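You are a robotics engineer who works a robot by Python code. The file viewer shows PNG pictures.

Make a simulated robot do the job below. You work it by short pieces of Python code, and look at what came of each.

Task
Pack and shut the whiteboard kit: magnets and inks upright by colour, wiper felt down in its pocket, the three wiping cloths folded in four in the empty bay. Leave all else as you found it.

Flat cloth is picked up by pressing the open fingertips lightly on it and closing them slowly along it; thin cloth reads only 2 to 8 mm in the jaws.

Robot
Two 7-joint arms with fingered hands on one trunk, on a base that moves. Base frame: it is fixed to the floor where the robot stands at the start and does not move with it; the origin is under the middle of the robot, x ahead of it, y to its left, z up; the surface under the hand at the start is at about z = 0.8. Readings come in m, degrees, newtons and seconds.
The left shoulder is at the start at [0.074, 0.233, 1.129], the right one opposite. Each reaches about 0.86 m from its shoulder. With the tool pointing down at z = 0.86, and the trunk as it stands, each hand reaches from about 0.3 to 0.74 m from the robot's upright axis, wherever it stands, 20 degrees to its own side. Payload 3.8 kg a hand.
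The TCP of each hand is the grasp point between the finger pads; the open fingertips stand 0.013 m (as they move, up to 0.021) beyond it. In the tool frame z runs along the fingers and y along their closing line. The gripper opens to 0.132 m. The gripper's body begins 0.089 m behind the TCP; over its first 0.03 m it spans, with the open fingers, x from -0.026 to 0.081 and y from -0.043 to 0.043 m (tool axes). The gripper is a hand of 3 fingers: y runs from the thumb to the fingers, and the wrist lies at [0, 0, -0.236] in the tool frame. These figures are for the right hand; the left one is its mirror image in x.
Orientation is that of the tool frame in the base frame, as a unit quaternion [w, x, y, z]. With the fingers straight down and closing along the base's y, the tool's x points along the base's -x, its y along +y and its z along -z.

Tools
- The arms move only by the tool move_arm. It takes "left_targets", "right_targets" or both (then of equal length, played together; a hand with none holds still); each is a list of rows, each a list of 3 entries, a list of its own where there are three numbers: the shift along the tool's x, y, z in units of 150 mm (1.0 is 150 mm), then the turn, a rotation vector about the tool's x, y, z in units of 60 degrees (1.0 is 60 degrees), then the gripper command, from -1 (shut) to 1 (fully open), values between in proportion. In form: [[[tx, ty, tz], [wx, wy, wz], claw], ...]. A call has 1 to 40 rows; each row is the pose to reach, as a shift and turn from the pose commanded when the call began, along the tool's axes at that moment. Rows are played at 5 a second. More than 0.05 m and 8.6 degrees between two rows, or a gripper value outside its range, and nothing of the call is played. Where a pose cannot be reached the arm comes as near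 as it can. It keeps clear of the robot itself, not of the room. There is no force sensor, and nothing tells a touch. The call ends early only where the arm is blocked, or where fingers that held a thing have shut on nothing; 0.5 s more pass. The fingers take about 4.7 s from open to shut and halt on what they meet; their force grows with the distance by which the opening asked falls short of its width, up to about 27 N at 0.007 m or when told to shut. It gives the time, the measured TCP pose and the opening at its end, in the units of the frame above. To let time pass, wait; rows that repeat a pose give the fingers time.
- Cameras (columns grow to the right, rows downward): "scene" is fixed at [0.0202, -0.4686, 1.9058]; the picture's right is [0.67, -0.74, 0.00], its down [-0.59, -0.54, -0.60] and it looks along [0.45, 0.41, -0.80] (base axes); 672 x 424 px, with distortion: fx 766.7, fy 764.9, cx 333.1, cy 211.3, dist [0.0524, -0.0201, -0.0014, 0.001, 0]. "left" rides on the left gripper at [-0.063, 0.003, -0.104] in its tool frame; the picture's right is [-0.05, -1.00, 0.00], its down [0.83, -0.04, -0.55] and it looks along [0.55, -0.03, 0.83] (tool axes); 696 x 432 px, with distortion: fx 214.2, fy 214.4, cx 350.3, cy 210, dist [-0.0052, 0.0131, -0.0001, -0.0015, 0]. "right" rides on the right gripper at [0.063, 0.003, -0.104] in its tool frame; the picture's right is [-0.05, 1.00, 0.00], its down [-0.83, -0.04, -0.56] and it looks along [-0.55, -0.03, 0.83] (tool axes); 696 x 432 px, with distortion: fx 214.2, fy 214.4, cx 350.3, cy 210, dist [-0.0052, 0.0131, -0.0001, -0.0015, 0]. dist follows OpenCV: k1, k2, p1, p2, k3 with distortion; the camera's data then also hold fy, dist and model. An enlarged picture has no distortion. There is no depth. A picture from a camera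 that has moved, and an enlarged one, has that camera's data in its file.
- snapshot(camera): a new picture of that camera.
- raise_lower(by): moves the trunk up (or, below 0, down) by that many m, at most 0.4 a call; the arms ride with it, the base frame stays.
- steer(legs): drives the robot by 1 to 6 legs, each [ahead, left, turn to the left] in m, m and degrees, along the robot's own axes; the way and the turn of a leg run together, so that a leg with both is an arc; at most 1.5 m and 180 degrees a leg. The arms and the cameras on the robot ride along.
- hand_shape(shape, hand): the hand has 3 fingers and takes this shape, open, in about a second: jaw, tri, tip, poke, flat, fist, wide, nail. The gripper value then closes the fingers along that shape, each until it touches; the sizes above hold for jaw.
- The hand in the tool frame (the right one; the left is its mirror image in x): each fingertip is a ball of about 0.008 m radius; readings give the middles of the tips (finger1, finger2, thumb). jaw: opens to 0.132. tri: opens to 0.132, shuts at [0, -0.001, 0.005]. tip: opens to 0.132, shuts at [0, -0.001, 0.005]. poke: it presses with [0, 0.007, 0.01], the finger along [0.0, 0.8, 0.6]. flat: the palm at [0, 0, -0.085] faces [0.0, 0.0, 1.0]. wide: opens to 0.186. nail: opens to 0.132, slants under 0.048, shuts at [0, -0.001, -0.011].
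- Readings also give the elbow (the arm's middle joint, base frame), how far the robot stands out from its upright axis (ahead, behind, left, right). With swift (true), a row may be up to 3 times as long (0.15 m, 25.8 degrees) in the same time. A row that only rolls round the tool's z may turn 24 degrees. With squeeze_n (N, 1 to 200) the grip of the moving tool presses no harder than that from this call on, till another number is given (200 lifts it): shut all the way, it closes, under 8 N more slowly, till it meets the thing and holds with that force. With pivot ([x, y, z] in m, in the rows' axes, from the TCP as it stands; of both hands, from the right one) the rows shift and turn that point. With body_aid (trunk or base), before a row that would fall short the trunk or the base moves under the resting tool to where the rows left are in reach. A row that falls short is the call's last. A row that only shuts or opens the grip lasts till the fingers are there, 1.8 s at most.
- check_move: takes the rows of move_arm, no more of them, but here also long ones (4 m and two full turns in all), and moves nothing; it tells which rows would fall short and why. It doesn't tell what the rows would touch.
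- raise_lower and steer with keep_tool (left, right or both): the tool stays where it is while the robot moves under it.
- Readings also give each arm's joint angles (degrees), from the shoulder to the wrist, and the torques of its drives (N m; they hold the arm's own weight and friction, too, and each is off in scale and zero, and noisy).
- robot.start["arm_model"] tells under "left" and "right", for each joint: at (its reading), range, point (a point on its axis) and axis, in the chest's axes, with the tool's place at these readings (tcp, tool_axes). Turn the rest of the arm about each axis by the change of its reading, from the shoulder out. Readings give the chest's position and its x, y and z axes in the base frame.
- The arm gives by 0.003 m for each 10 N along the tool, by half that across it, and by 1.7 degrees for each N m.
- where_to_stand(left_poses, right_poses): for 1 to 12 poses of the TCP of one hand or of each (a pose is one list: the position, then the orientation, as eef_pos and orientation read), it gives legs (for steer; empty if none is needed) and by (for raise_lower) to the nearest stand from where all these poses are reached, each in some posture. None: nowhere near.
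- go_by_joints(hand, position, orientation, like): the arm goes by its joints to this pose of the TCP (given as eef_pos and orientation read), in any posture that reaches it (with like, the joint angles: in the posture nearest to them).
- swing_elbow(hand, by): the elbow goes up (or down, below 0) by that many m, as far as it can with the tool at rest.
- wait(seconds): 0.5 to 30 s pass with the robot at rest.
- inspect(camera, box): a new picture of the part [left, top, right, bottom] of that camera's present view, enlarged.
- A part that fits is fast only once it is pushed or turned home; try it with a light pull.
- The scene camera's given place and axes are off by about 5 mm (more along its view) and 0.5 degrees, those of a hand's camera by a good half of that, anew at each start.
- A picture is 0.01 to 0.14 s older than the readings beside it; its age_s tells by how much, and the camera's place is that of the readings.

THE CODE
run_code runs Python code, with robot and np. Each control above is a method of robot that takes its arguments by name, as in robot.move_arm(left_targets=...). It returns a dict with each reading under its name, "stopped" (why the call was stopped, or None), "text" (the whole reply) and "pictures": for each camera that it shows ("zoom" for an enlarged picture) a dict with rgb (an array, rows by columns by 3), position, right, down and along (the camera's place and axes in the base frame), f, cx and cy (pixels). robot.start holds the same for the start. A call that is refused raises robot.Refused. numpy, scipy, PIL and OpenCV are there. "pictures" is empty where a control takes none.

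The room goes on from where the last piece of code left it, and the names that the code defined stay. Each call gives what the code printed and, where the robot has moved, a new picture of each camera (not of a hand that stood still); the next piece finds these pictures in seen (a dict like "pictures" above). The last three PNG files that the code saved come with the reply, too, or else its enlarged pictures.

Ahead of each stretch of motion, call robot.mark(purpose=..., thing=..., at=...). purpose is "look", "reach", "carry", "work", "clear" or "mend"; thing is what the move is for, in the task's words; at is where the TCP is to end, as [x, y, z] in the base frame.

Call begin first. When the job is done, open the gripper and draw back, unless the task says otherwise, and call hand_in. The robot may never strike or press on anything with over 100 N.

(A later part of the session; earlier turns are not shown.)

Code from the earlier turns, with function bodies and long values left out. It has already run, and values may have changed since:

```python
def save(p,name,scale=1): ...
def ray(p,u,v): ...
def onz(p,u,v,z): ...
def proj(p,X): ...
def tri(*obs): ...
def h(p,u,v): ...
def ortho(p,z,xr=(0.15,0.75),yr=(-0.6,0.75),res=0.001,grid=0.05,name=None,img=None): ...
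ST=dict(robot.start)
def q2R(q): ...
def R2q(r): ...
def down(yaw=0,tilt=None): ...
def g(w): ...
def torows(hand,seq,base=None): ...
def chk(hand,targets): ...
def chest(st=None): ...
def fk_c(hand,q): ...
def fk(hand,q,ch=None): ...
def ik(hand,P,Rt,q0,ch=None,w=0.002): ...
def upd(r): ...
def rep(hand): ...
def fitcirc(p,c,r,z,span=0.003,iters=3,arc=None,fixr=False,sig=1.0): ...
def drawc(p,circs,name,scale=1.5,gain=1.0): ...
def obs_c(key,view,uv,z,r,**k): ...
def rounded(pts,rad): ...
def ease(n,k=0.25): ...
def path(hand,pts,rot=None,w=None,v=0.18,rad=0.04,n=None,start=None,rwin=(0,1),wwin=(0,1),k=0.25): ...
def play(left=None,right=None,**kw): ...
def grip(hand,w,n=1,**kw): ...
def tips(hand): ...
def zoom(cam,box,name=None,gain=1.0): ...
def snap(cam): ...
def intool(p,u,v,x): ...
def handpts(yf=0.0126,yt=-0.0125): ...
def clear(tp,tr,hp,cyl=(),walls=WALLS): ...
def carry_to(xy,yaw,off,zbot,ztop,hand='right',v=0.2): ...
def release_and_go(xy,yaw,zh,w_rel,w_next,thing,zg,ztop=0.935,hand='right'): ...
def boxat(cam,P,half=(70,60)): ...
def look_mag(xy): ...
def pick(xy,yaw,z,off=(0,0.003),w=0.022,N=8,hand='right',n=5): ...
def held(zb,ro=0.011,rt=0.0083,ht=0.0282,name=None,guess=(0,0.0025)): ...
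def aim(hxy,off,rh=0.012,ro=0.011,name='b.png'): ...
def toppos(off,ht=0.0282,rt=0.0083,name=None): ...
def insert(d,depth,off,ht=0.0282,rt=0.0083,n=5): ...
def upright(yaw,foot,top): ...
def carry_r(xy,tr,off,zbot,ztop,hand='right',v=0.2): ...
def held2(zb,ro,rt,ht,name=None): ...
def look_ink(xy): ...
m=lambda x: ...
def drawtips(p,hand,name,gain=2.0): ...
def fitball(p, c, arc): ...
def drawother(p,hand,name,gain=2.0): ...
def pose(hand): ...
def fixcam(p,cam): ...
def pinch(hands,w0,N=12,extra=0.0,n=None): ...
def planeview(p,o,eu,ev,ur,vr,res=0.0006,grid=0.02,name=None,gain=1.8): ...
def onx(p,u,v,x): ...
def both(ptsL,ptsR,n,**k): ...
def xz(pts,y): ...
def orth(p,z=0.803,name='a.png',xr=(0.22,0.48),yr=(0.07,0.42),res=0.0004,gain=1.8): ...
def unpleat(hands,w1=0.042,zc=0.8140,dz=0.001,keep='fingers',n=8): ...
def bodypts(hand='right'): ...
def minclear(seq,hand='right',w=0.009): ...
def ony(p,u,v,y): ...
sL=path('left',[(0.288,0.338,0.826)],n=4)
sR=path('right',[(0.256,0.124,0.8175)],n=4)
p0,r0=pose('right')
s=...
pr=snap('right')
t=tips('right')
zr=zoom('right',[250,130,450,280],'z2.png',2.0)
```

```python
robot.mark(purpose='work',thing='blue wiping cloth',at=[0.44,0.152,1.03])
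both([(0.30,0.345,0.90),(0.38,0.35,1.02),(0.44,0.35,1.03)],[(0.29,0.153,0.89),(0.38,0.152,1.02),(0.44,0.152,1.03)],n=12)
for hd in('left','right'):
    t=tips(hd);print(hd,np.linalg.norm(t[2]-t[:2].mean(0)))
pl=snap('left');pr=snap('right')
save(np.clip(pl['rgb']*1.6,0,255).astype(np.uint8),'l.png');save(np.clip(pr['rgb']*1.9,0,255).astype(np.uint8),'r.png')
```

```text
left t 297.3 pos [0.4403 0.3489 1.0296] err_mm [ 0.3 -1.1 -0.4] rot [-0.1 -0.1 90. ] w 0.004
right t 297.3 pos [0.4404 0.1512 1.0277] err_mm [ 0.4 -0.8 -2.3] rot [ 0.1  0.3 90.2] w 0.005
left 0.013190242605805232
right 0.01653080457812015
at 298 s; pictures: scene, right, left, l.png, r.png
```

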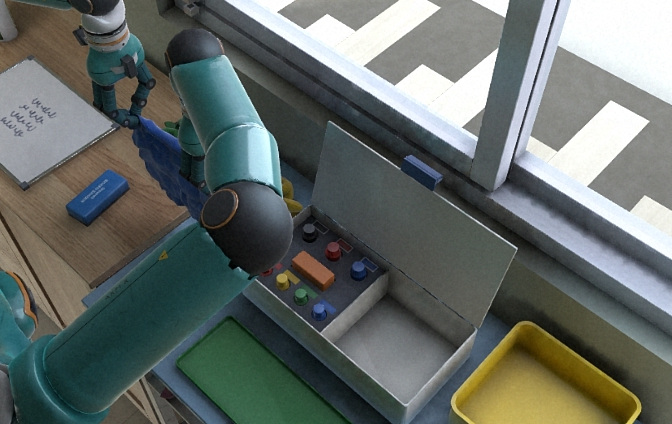

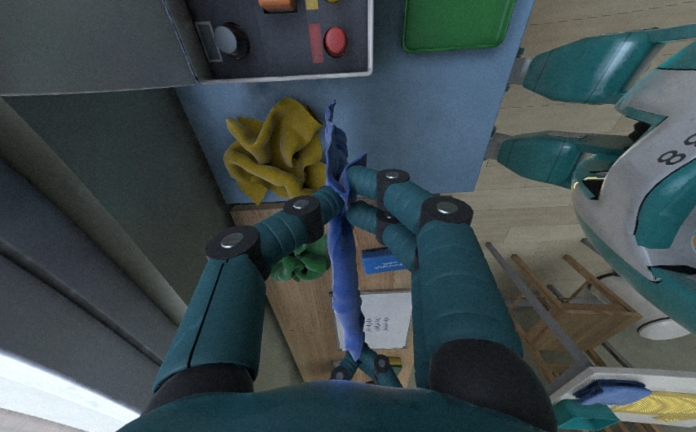

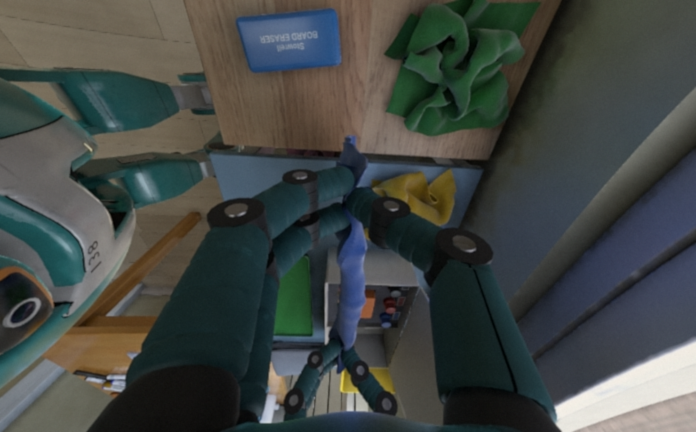

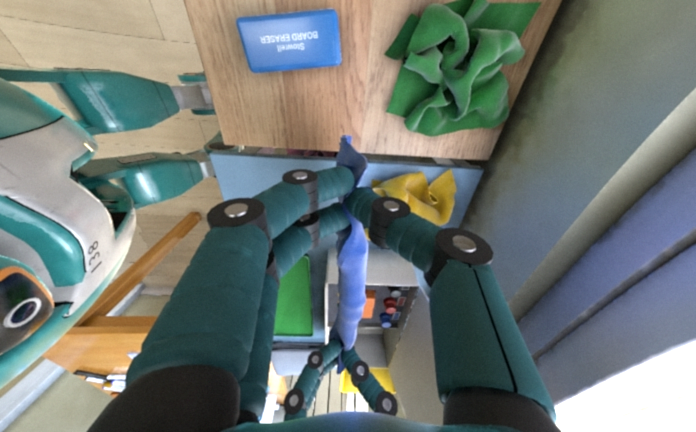

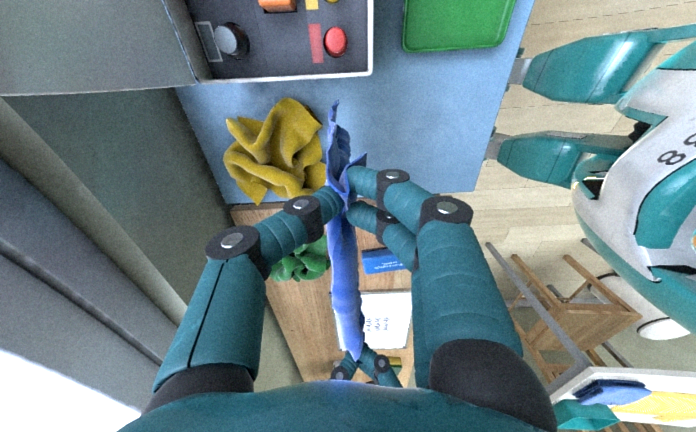

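```python
robot.mark(purpose='work',thing='blue wiping cloth',at=[0.258,0.152,0.835])
P=[(0.462,1.025),(0.44,0.992),(0.275,0.868),(0.257,0.835)]
both([(x,0.35,z) for x,z in P],[(x,0.152,z) for x,z in P],n=15,rad=0.02)
pl=snap('left');pr=snap('right')
orth(pl,name='a.png',xr=(0.2,0.52),yr=(0.05,0.42),res=0.0006,gain=1.7)
orth(pr,name='b.png',xr=(0.2,0.52),yr=(0.05,0.42),res=0.0006,gain=2.0)
```

```text
left t 301.1 pos [0.2563 0.3495 0.8352] err_mm [-0.7 -0.5  0.2] rot [-0.3  0.  90. ] w 0.004
right t 301.1 pos [0.2572 0.1517 0.8349] err_mm [ 0.2 -0.3 -0.1] rot [ 0.3  0.1 90.2] w 0.005
at 301 s; pictures: scene, right, left, a.png, b.png
```

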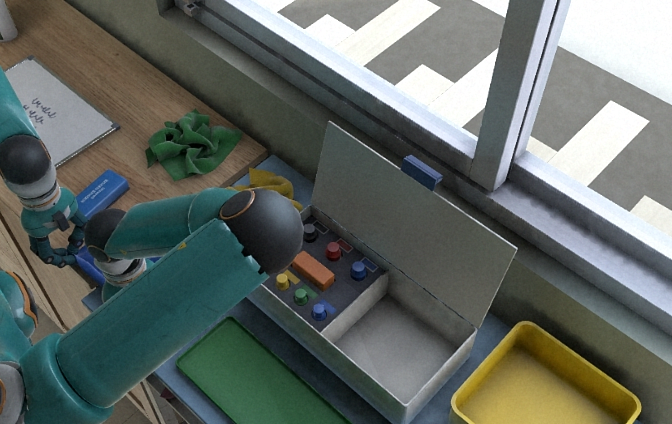

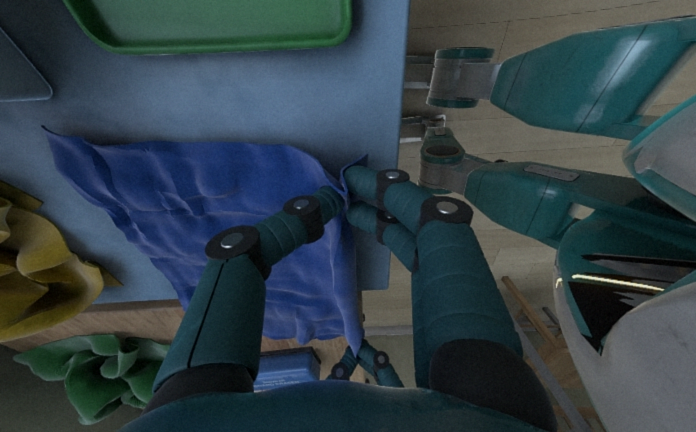

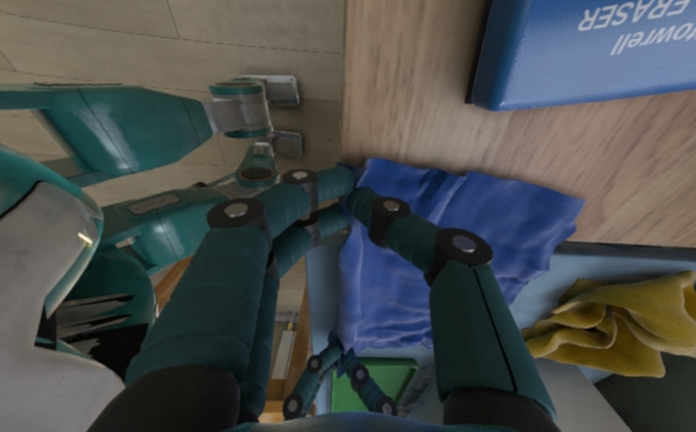

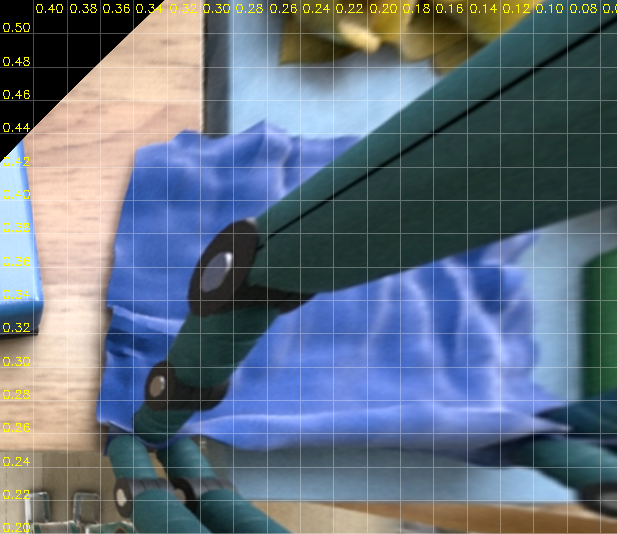

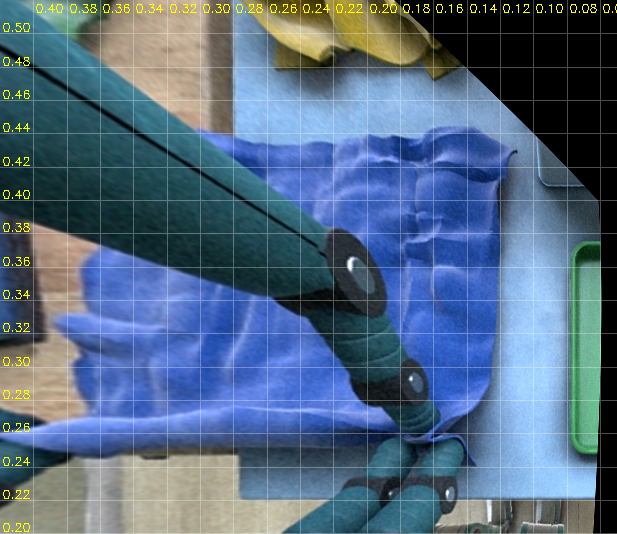

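```python
robot.mark(purpose='reach',thing='blue wiping cloth',at=[0.315,0.143,0.865])
seq={}
for hd,y in(('left',0.337),('right',0.143)):
    p0,r0=pose(hd)
    s=[(p0+[-0.004,0,0],r0,g(0.022)),(p0+[-0.009,0,0.003],r0,g(0.038))]
    s+=path(hd,[p0+[-0.009,0,0.036],(0.315,y,0.872)],rot=down(90),w=0.04,start=s[-1],rad=0.02,n=5)
    seq[hd]=s
play(**seq)
pl=snap('left');pr=snap('right')
orth(pl,name='a.png',xr=(0.2,0.52),yr=(0.05,0.42),res=0.0006,gain=1.7)
orth(pr,name='b.png',xr=(0.2,0.52),yr=(0.05,0.42),res=0.0006,gain=2.0)
```

```text
left t 303.9 pos [0.3162 0.338  0.8728] err_mm [1.2 1.  0.8] rot [ 0.1 -0.1 90. ] w 0.0402
right t 303.9 pos [0.3152 0.1435 0.8727] err_mm [0.2 0.5 0.7] rot [ 0.1  0.1 90.2] w 0.0389
at 304 s; pictures: scene, right, left, a.png, b.png
```

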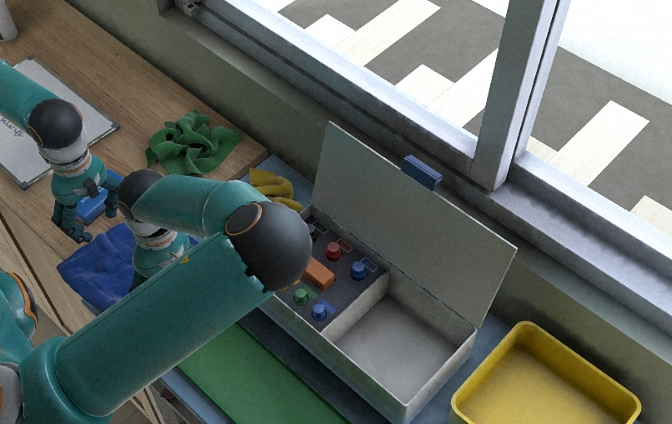

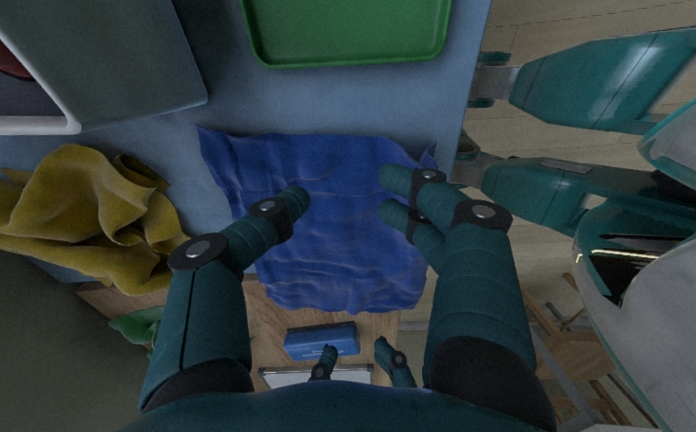

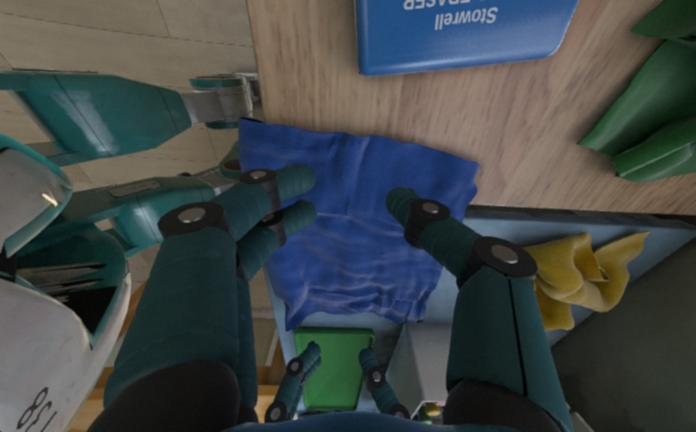

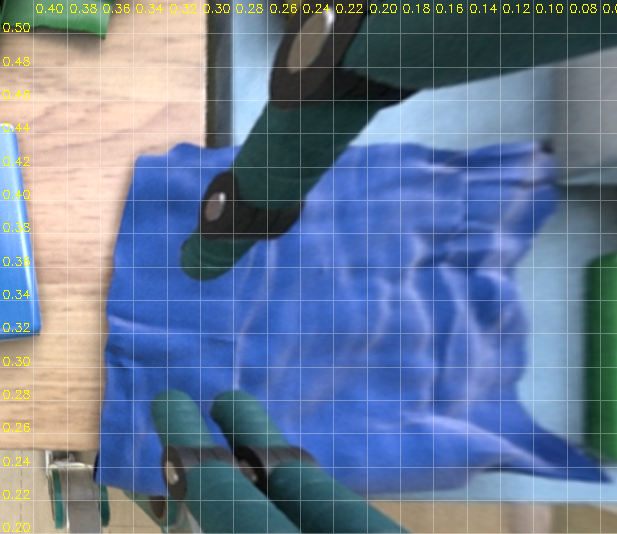

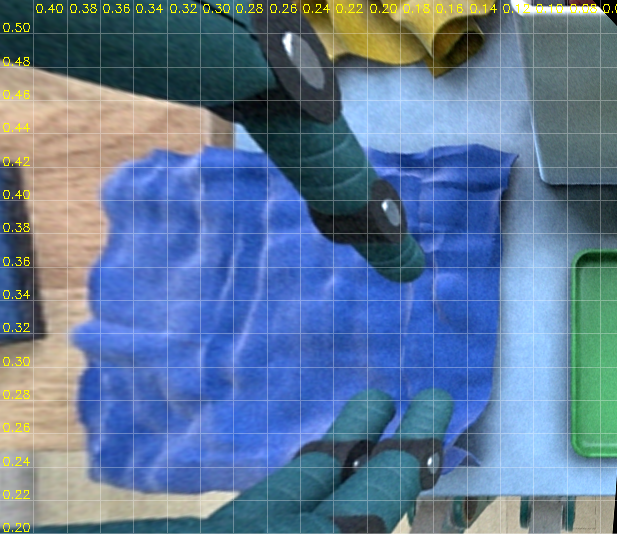

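```python
zr=zoom('right',[185,100,455,220],'z2.png',2.0)
zl=zoom('left',[220,100,490,230],'z1.png',1.7)
zs=zoom('scene',[45,215,165,315],'z3.png',1.5)
```

```text
at 304 s; pictures: z2.png, z1.png, z3.png
```

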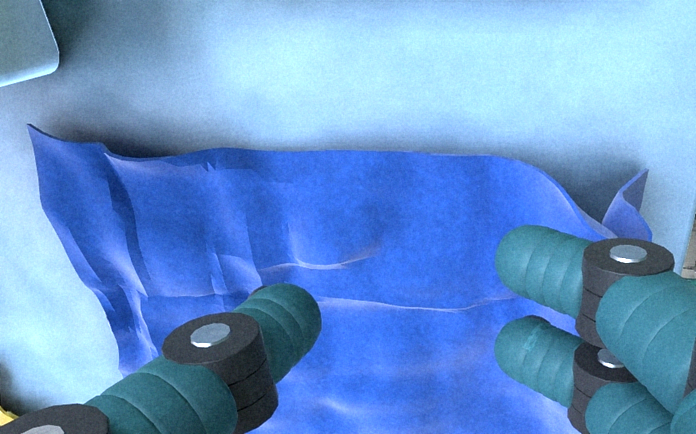

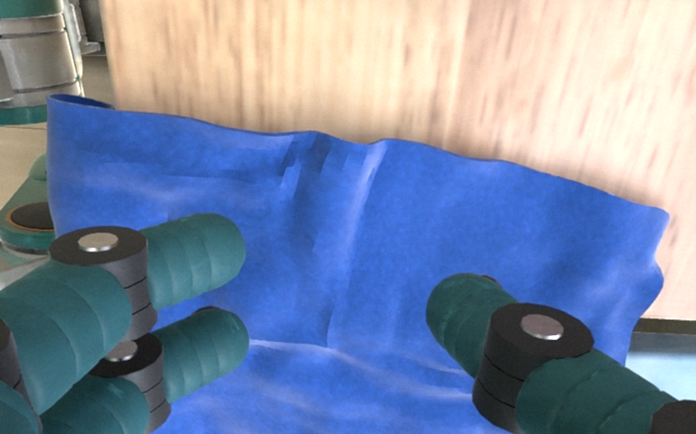

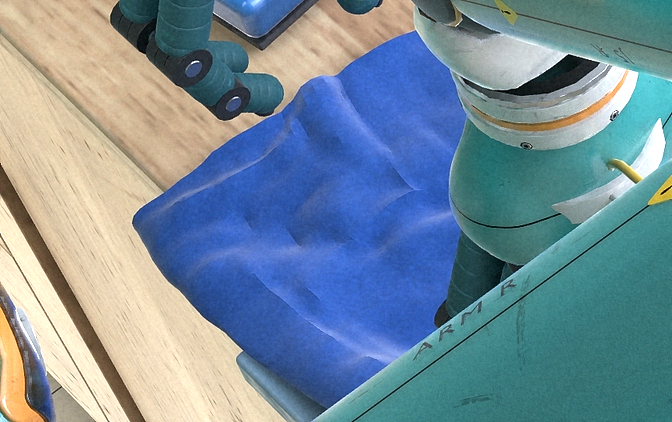

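```python
robot.mark(purpose='reach',thing='blue wiping cloth',at=[0.311,0.144,0.811])
both([(0.311,0.337,0.84),(0.311,0.337,0.8112)],[(0.311,0.144,0.84),(0.311,0.144,0.8112)],n=5,wL=0.04,wR=0.04,rad=0.02)
pinch(['left','right'],0.04,N=12,extra=0.001)
def sep(hd):
    t=np.array(ST[hd+'_fingertips']);return round(float(np.linalg.norm(t[2]-t[:2].mean(0))),4)
print(sep('left'),sep('right'))
zr=zoom('right',[200,120,470,290],'z2.png',2.0)
zl=zoom('left',[230,120,500,290],'z1.png',1.7)
```

```text
left t 305.5 pos [0.3095 0.3364 0.8141] err_mm [-1.5 -0.6  2.9] rot [ 0.3  0.3 89.9] w 0.0407
right t 305.5 pos [0.3105 0.1434 0.8145] err_mm [-0.5 -0.6  3.3] rot [-0.3 -0.  90.2] w 0.0401
left t 309.0 pos [0.3105 0.3361 0.8117] err_mm [ 1.  -0.3 -1.4] rot [ 0.3 -0.1 90. ] w 0.0086
right t 309.0 pos [0.3109 0.1435 0.8127] err_mm [ 0.4  0.1 -0.8] rot [-0.1 -0.  90.2] w 0.0089
left [[-0.0122, 0.0058, 0.0018], [0.0125, 0.0065, 0.0034], [-0.0012, -0.0077, 0.0013]] [10.11, 4.58, 4.3, 0.87, -0.11, -0.02, 0.04]
right [[0.0119, 0.0077, 0.0031], [-0.0117, 0.0081, 0.0036], [0.0, -0.0073, 0.0015]] [12.67, 3.18, 3.15, -0.3, -0.13, -0.1, -0.08]
0.014 0.0153
at 309 s; pictures: scene, right, left, z2.png, z1.png
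```

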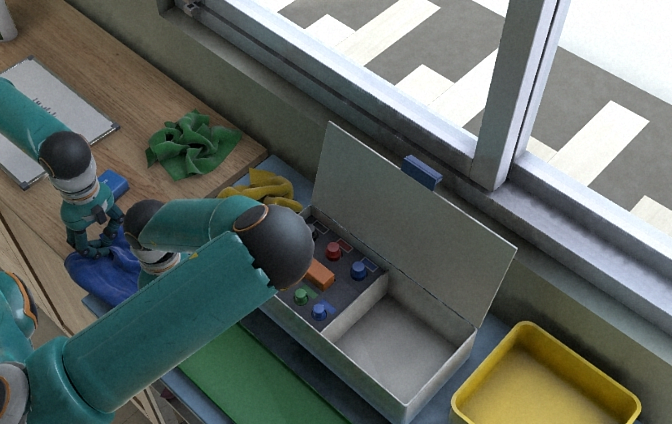

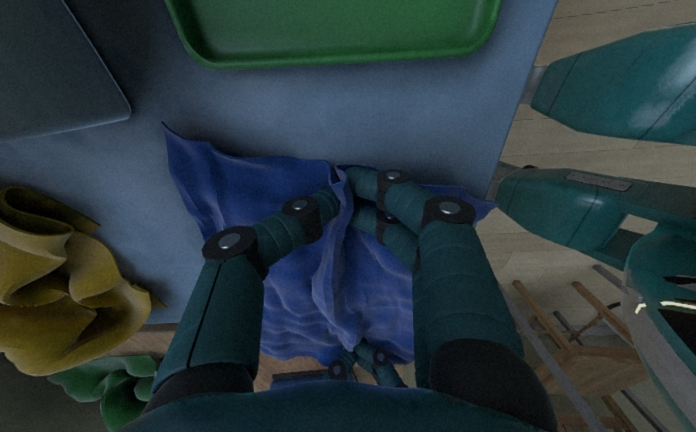

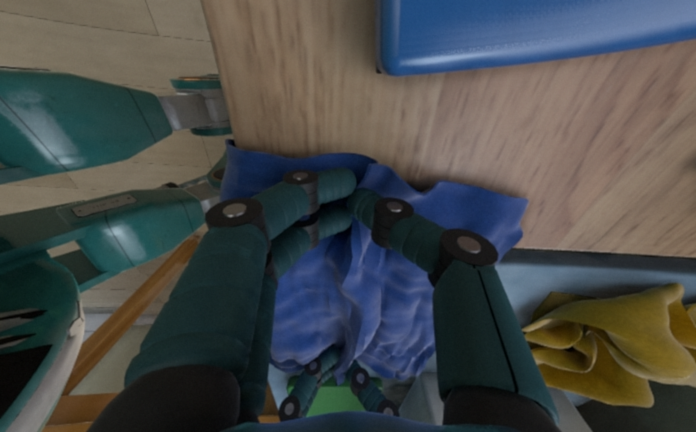

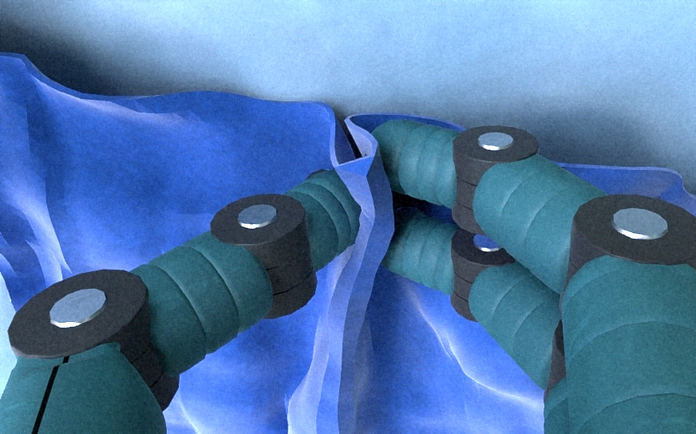

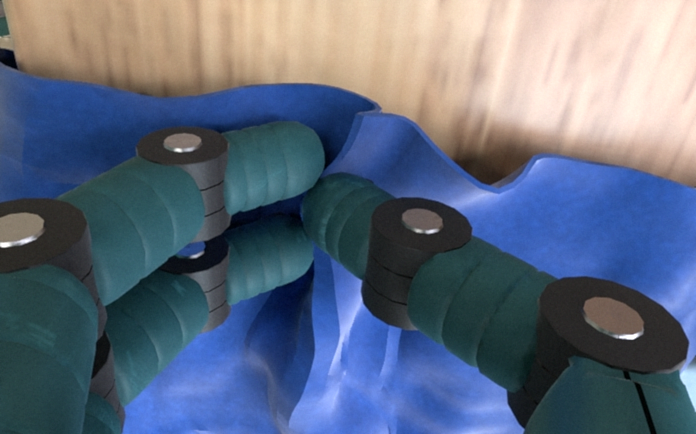

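```python
robot.mark(purpose='work',thing='blue wiping cloth',at=[0.33,0.142,0.95])
both([(0.313,0.338,0.85)],[(0.313,0.142,0.85)],n=3)
print(sep('left'),sep('right'))
zr=zoom('right',[200,110,470,280],'z2.png',2.0)
zl=zoom('left',[230,110,500,280],'z1.png',1.7)
```

```text
left t 310.1 pos [0.3118 0.339  0.8476] err_mm [-1.2  1.  -2.4] rot [ 0.4 -0.1 90. ] w 0.0001
right t 310.1 pos [0.3135 0.1422 0.847 ] err_mm [ 0.5  0.2 -3. ] rot [-0.1 -0.  90.2] w 0.0078
0.007 0.0154
at 310 s; pictures: scene, right, left, z2.png, z1.png
```

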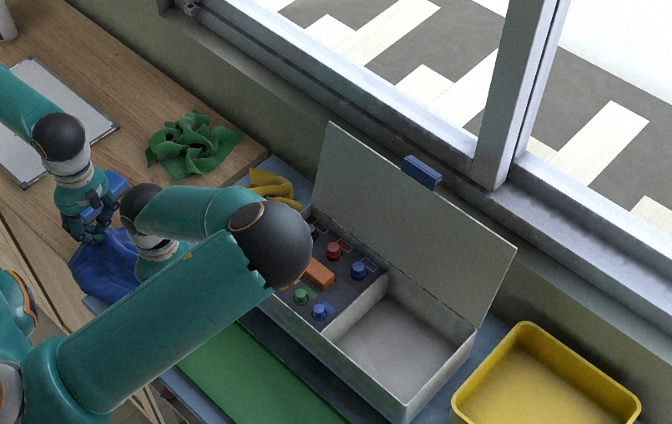

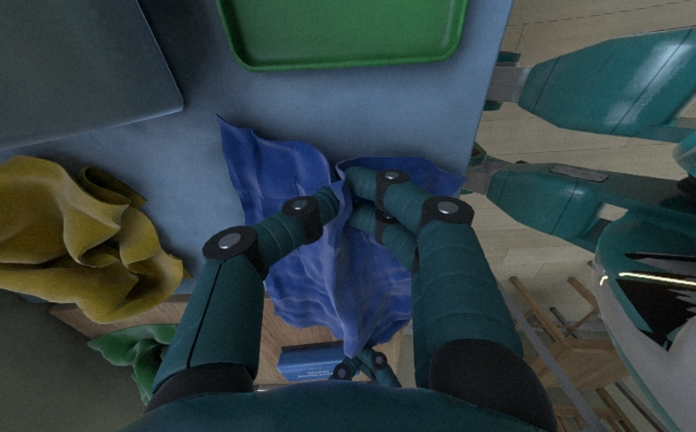

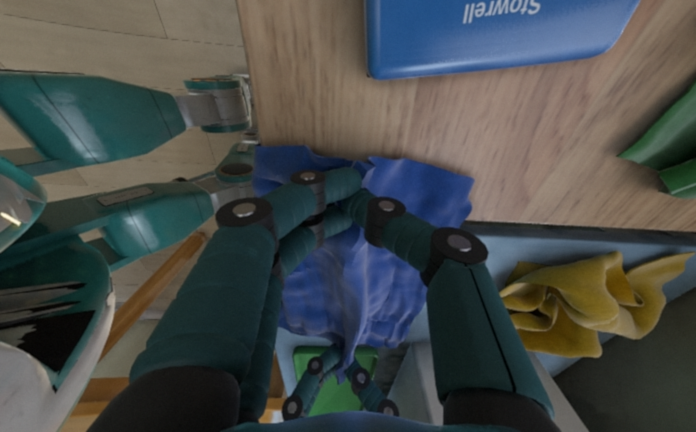

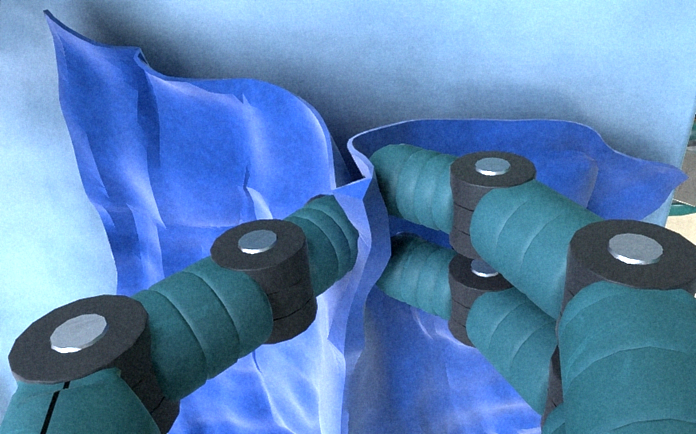

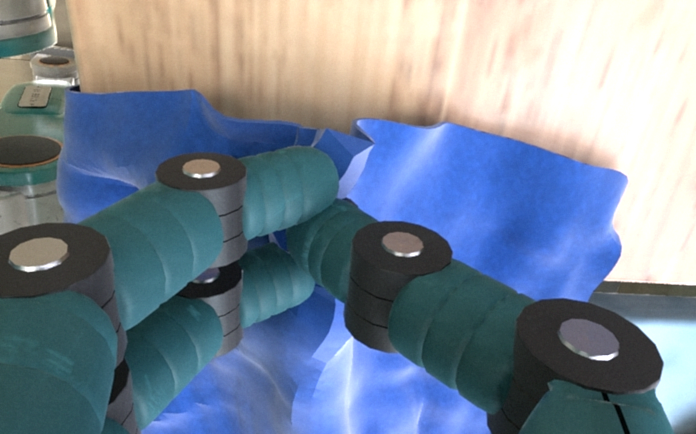

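```python
robot.mark(purpose='mend',thing='blue wiping cloth',at=[0.311,0.335,0.85])
play(left=path('left',[(0.311,0.337,0.852)],w=0.042,n=2),right=path('right',[(0.312,0.146,0.832)],n=2))
zl=zoom('left',[230,110,500,280],'z1.png',1.7)
orth(zl,name='a.png',xr=(0.22,0.44),yr=(0.24,0.40),res=0.0003,gain=1.7)
zr=zoom('right',[270,260,430,380],'z2.png',2.0)
```

```text
left t 311.3 pos [0.3117 0.337  0.8528] err_mm [0.7 0.  0.8] rot [ 0.4 -0.1 90. ] w 0.0385
right t 311.3 pos [0.3115 0.1458 0.8322] err_mm [-0.5 -0.2  0.2] rot [-0.1  0.1 90.2] w 0.0078
at 311 s; pictures: scene, right, left, z1.png, a.png, z2.png
```

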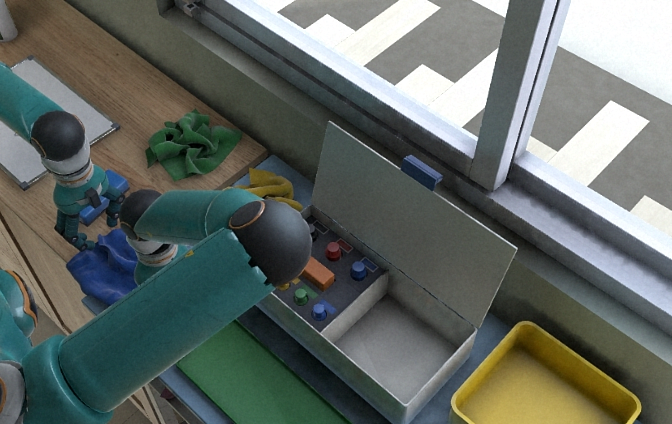

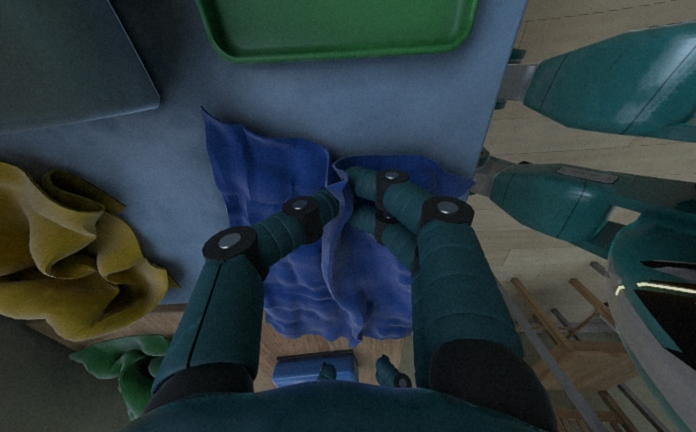

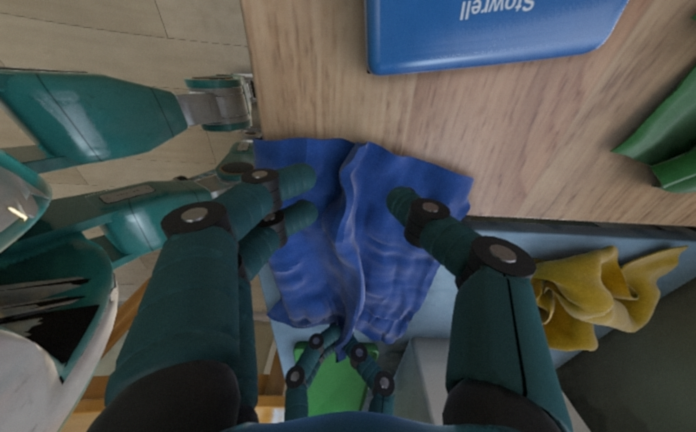

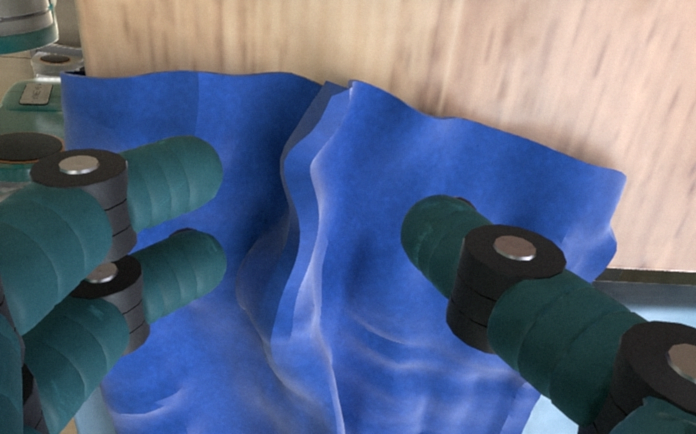

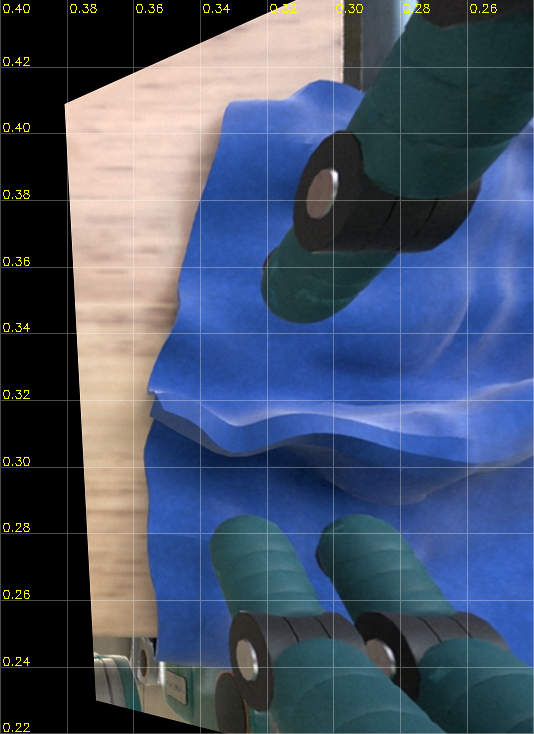

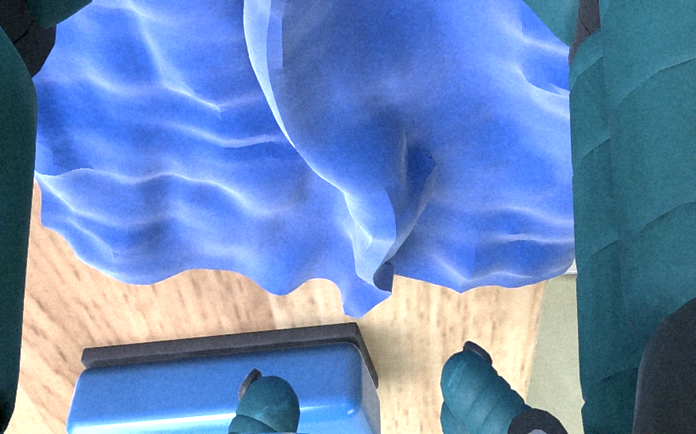

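```python
robot.mark(purpose='mend',thing='blue wiping cloth',at=[0.311,0.332,0.811])
play(left=path('left',[(0.3115,0.332,0.835),(0.3115,0.332,0.8115)],w=0.036,n=4,rad=0.01))
pinch('left',0.036,N=12,extra=0.001)
print(sep('left'),sep('right'))
zl=zoom('left',[230,110,500,280],'z1.png',1.7)
```

```text
left t 312.5 pos [0.3112 0.3315 0.8141] err_mm [-0.3 -0.5  2.6] rot [ 0.4  0.1 89.8] w 0.0361
left t 314.6 pos [0.3111 0.3311 0.8123] err_mm [-0.1 -0.4 -0.8] rot [ 0.3  0.  90. ] w 0.0089
left [[-0.0128, 0.007, 0.0028], [0.0125, 0.0081, 0.0036], [-0.0002, -0.0067, 0.0002]] [10.59, 4.9, 4.32, 0.51, -0.32, -0.07, 0.07]
0.0146 0.0148
at 315 s; pictures: scene, left, z1.png
```

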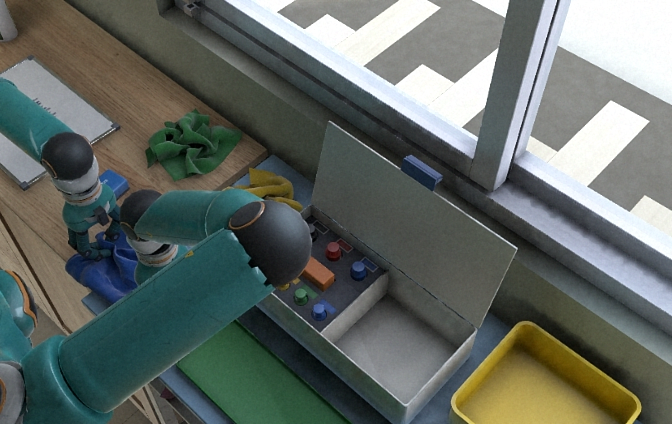

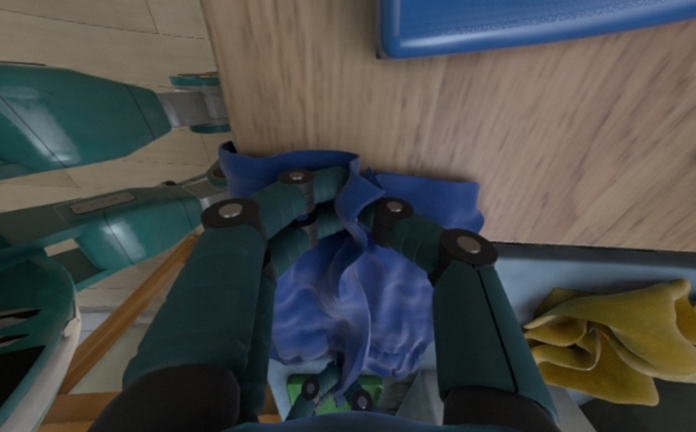

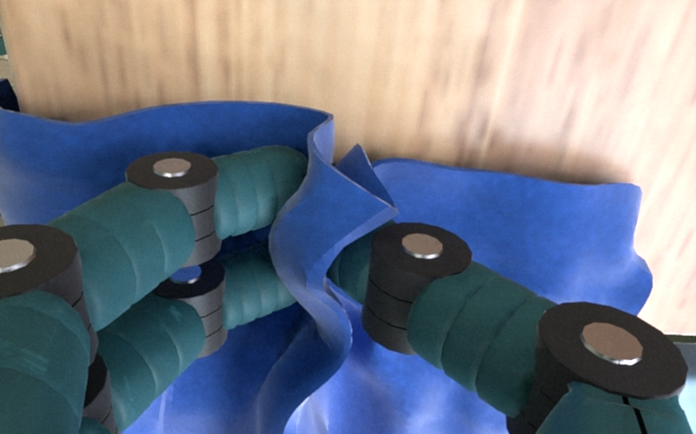

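```python
robot.mark(purpose='work',thing='blue wiping cloth',at=[0.43,0.142,0.95])
both([(0.312,0.337,0.90),(0.36,0.341,0.95),(0.43,0.341,0.95)],[(0.312,0.143,0.90),(0.36,0.142,0.95),(0.43,0.142,0.95)],n=10)
print(sep('left'),sep('right'))
zr=zoom('right',[250,70,450,250],'z2.png',2.0)
zl=zoom('left',[250,70,450,250],'z1.png',1.7)
zs=zoom('scene',[90,130,250,270],'z3.png',1.5)
```

```text
left t 317.1 pos [0.4308 0.3415 0.9481] err_mm [ 0.8  0.5 -1.9] rot [ 0.6 -0.1 89.8] w 0.0029
right t 317.1 pos [0.431  0.1421 0.9498] err_mm [ 1.   0.1 -0.2] rot [-0.1  0.1 90.1] w 0.0077
0.0132 0.0154
at 318 s; pictures: scene, right, left, z2.png, z1.png, z3.png
```

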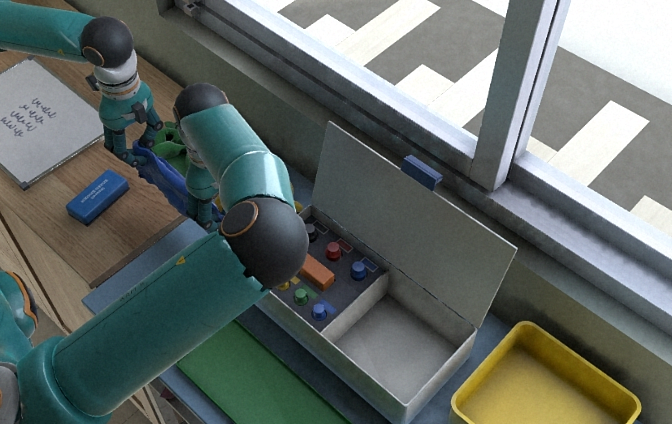

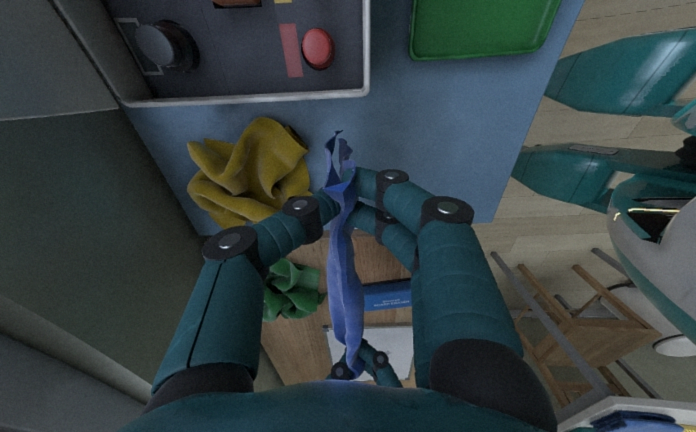

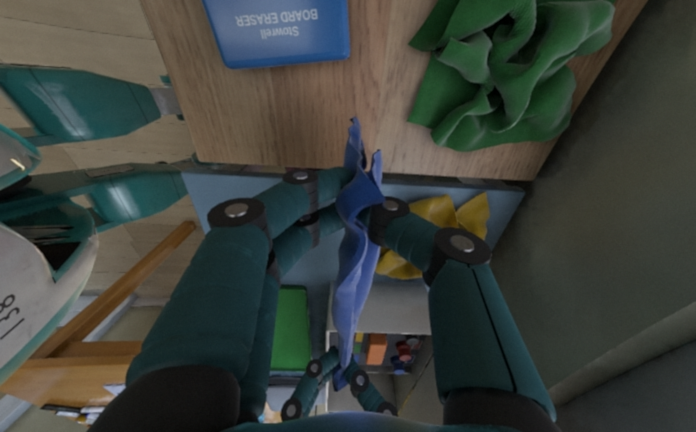

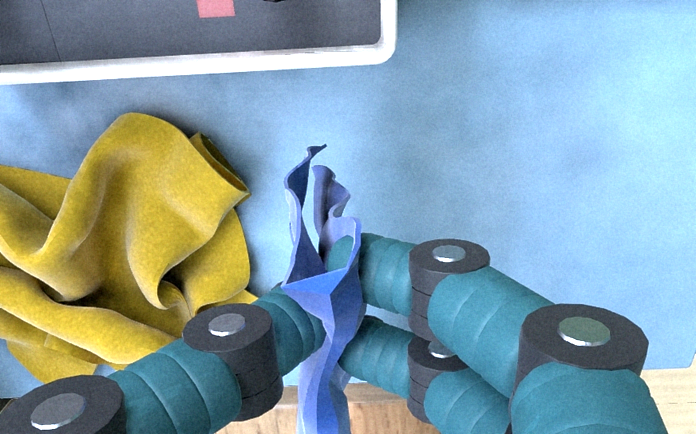

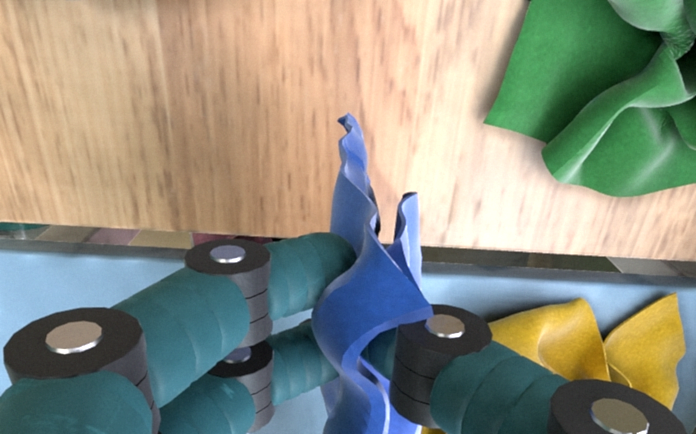

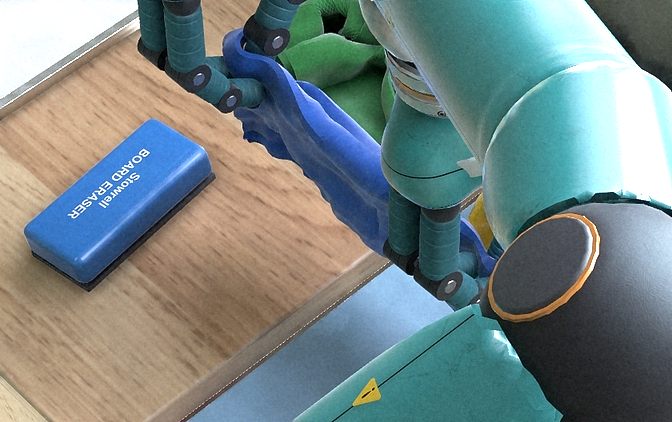

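```python
print('nearL',tri((zl,342,120),(zs,246,137)))
print('zs on x', onx(zs,246,137,0.428), onx(zs,305,190,0.428), onx(zs,378,250,0.428))
for z in(0.84,0.85,0.86,0.87,0.88): print(z,onz(zl,342,120,z).round(3),onz(zl,410,195,z).round(3),onz(zr,322,147,z).round(3),onz(zr,320,168,z).round(3))
zs=zoom('scene',[120,135,230,235],'z3.png',1.9)
zr=zoom('right',[305,115,375,205],'z2.png',2.3)
zl=zoom('left',[320,105,400,215],'z1.png',1.9)
```

```text
nearL (array([0.4313, 0.367 , 0.8691]), [0.0043, 0.0043])
zs on x [0.428  0.3505 0.8879] [0.428  0.2999 0.882 ] [0.428  0.2375 0.8813]
0.84 [0.427 0.363 0.84 ] [0.457 0.336 0.84 ] [0.436 0.128 0.84 ] [0.437 0.136 0.84 ]
0.85 [0.427 0.365 0.85 ] [0.455 0.339 0.85 ] [0.435 0.126 0.85 ] [0.437 0.133 0.85 ]
0.86 [0.427 0.367 0.86 ] [0.454 0.342 0.86 ] [0.435 0.123 0.86 ] [0.436 0.131 0.86 ]
0.87 [0.427 0.369 0.87 ] [0.453 0.345 0.87 ] [0.434 0.121 0.87 ] [0.435 0.128 0.87 ]
0.88 [0.427 0.371 0.88 ] [0.451 0.348 0.88 ] [0.433 0.119 0.88 ] [0.435 0.125 0.88 ]
at 319 s; pictures: z3.png, z2.png, z1.png
```

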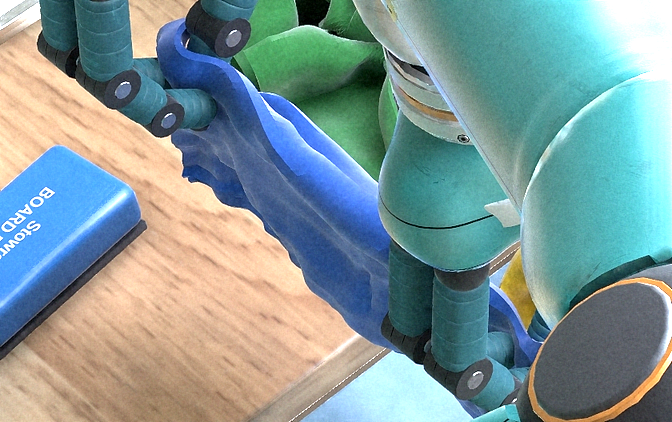

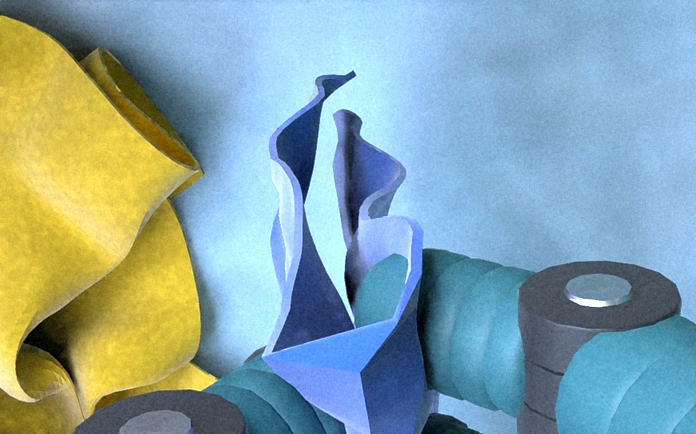

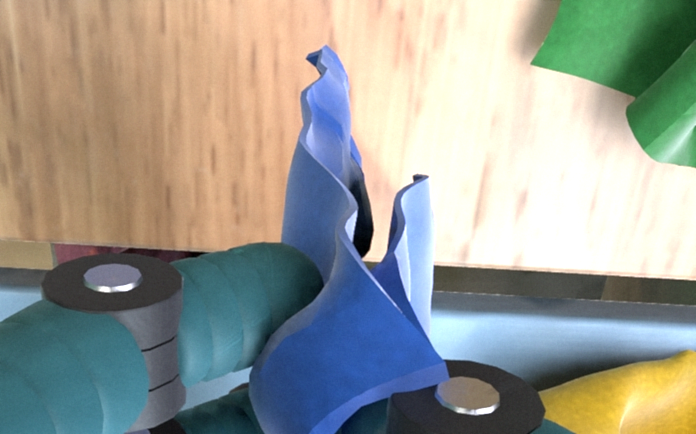

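```python
for P,yw in (((0.36,0.24,0.812),10),((0.36,0.24,0.812),5),((0.36,0.24,0.812),0),((0.38,0.24,0.812),5)):
    print(P,yw,chk('right',[(np.array([0.36,0.2,0.88]),down(50)),(np.array(P)+[0,0,0.05],down(yw)),(np.array(P),down(yw))])[:400])
```

```text
(0.36, 0.24, 0.812) 10 every row is in reach
right fingertips at the last pose, as now bent (base frame): [[0.346, 0.246, 0.808], [0.37, 0.25, 0.808], [0.361, 0.232, 0.811]]
(0.36, 0.24, 0.812) 5 every row is in reach
right fingertips at the last pose, as now bent (base frame): [[0.347, 0.247, 0.808], [0.371, 0.249, 0.808], [0.36, 0.232, 0.811]]
(0.36, 0.24, 0.812) 0 every row is in reach
right fingertips at the last pose, as now bent (base frame): [[0.348, 0.248, 0.808], [0.372, 0.248, 0.808], [0.359, 0.232, 0.811]]
(0.38, 0.24, 0.812) 5 every row is in reach
right fingertips at the last pose, as now bent (base frame): [[0.367, 0.247, 0.808], [0.391, 0.249, 0.808], [0.38, 0.232, 0.811]]
at 319 s; pictures: scene
```

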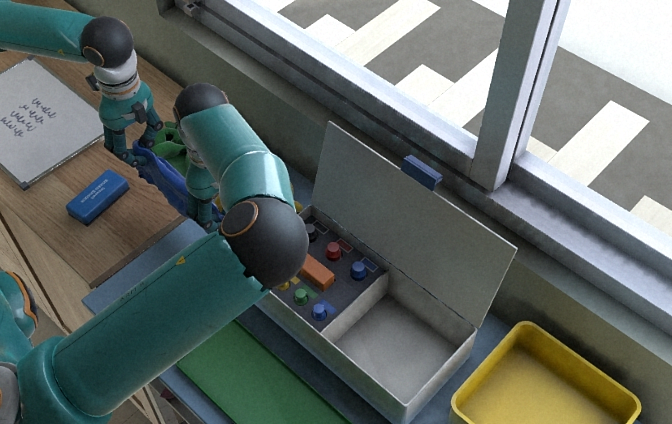

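```python
robot.mark(purpose='work',thing='blue wiping cloth',at=[0.335,0.126,0.828])
P=[(0.452,0.915),(0.425,0.883),(0.365,0.848),(0.335,0.828)]
both([(x-0.004,0.325,z) for x,z in P],[(x,0.126,z) for x,z in P],n=12,rad=0.015)
pl=snap('left');pr=snap('right')
orth(pl,name='a.png',xr=(0.26,0.48),yr=(0.07,0.40),res=0.0005,gain=1.7)
orth(pr,name='b.png',xr=(0.26,0.48),yr=(0.07,0.40),res=0.0005,gain=2.0)
```

```text
left t 322.2 pos [0.3311 0.3239 0.8277] err_mm [ 0.1 -1.1 -0.3] rot [ 0.5 -0.1 90. ] w 0.0022
right t 322.2 pos [0.3342 0.1255 0.8277] err_mm [-0.8 -0.5 -0.3] rot [-0.1  0.1 90.2] w 0.0077
at 322 s; pictures: scene, right, left, a.png, b.png
```

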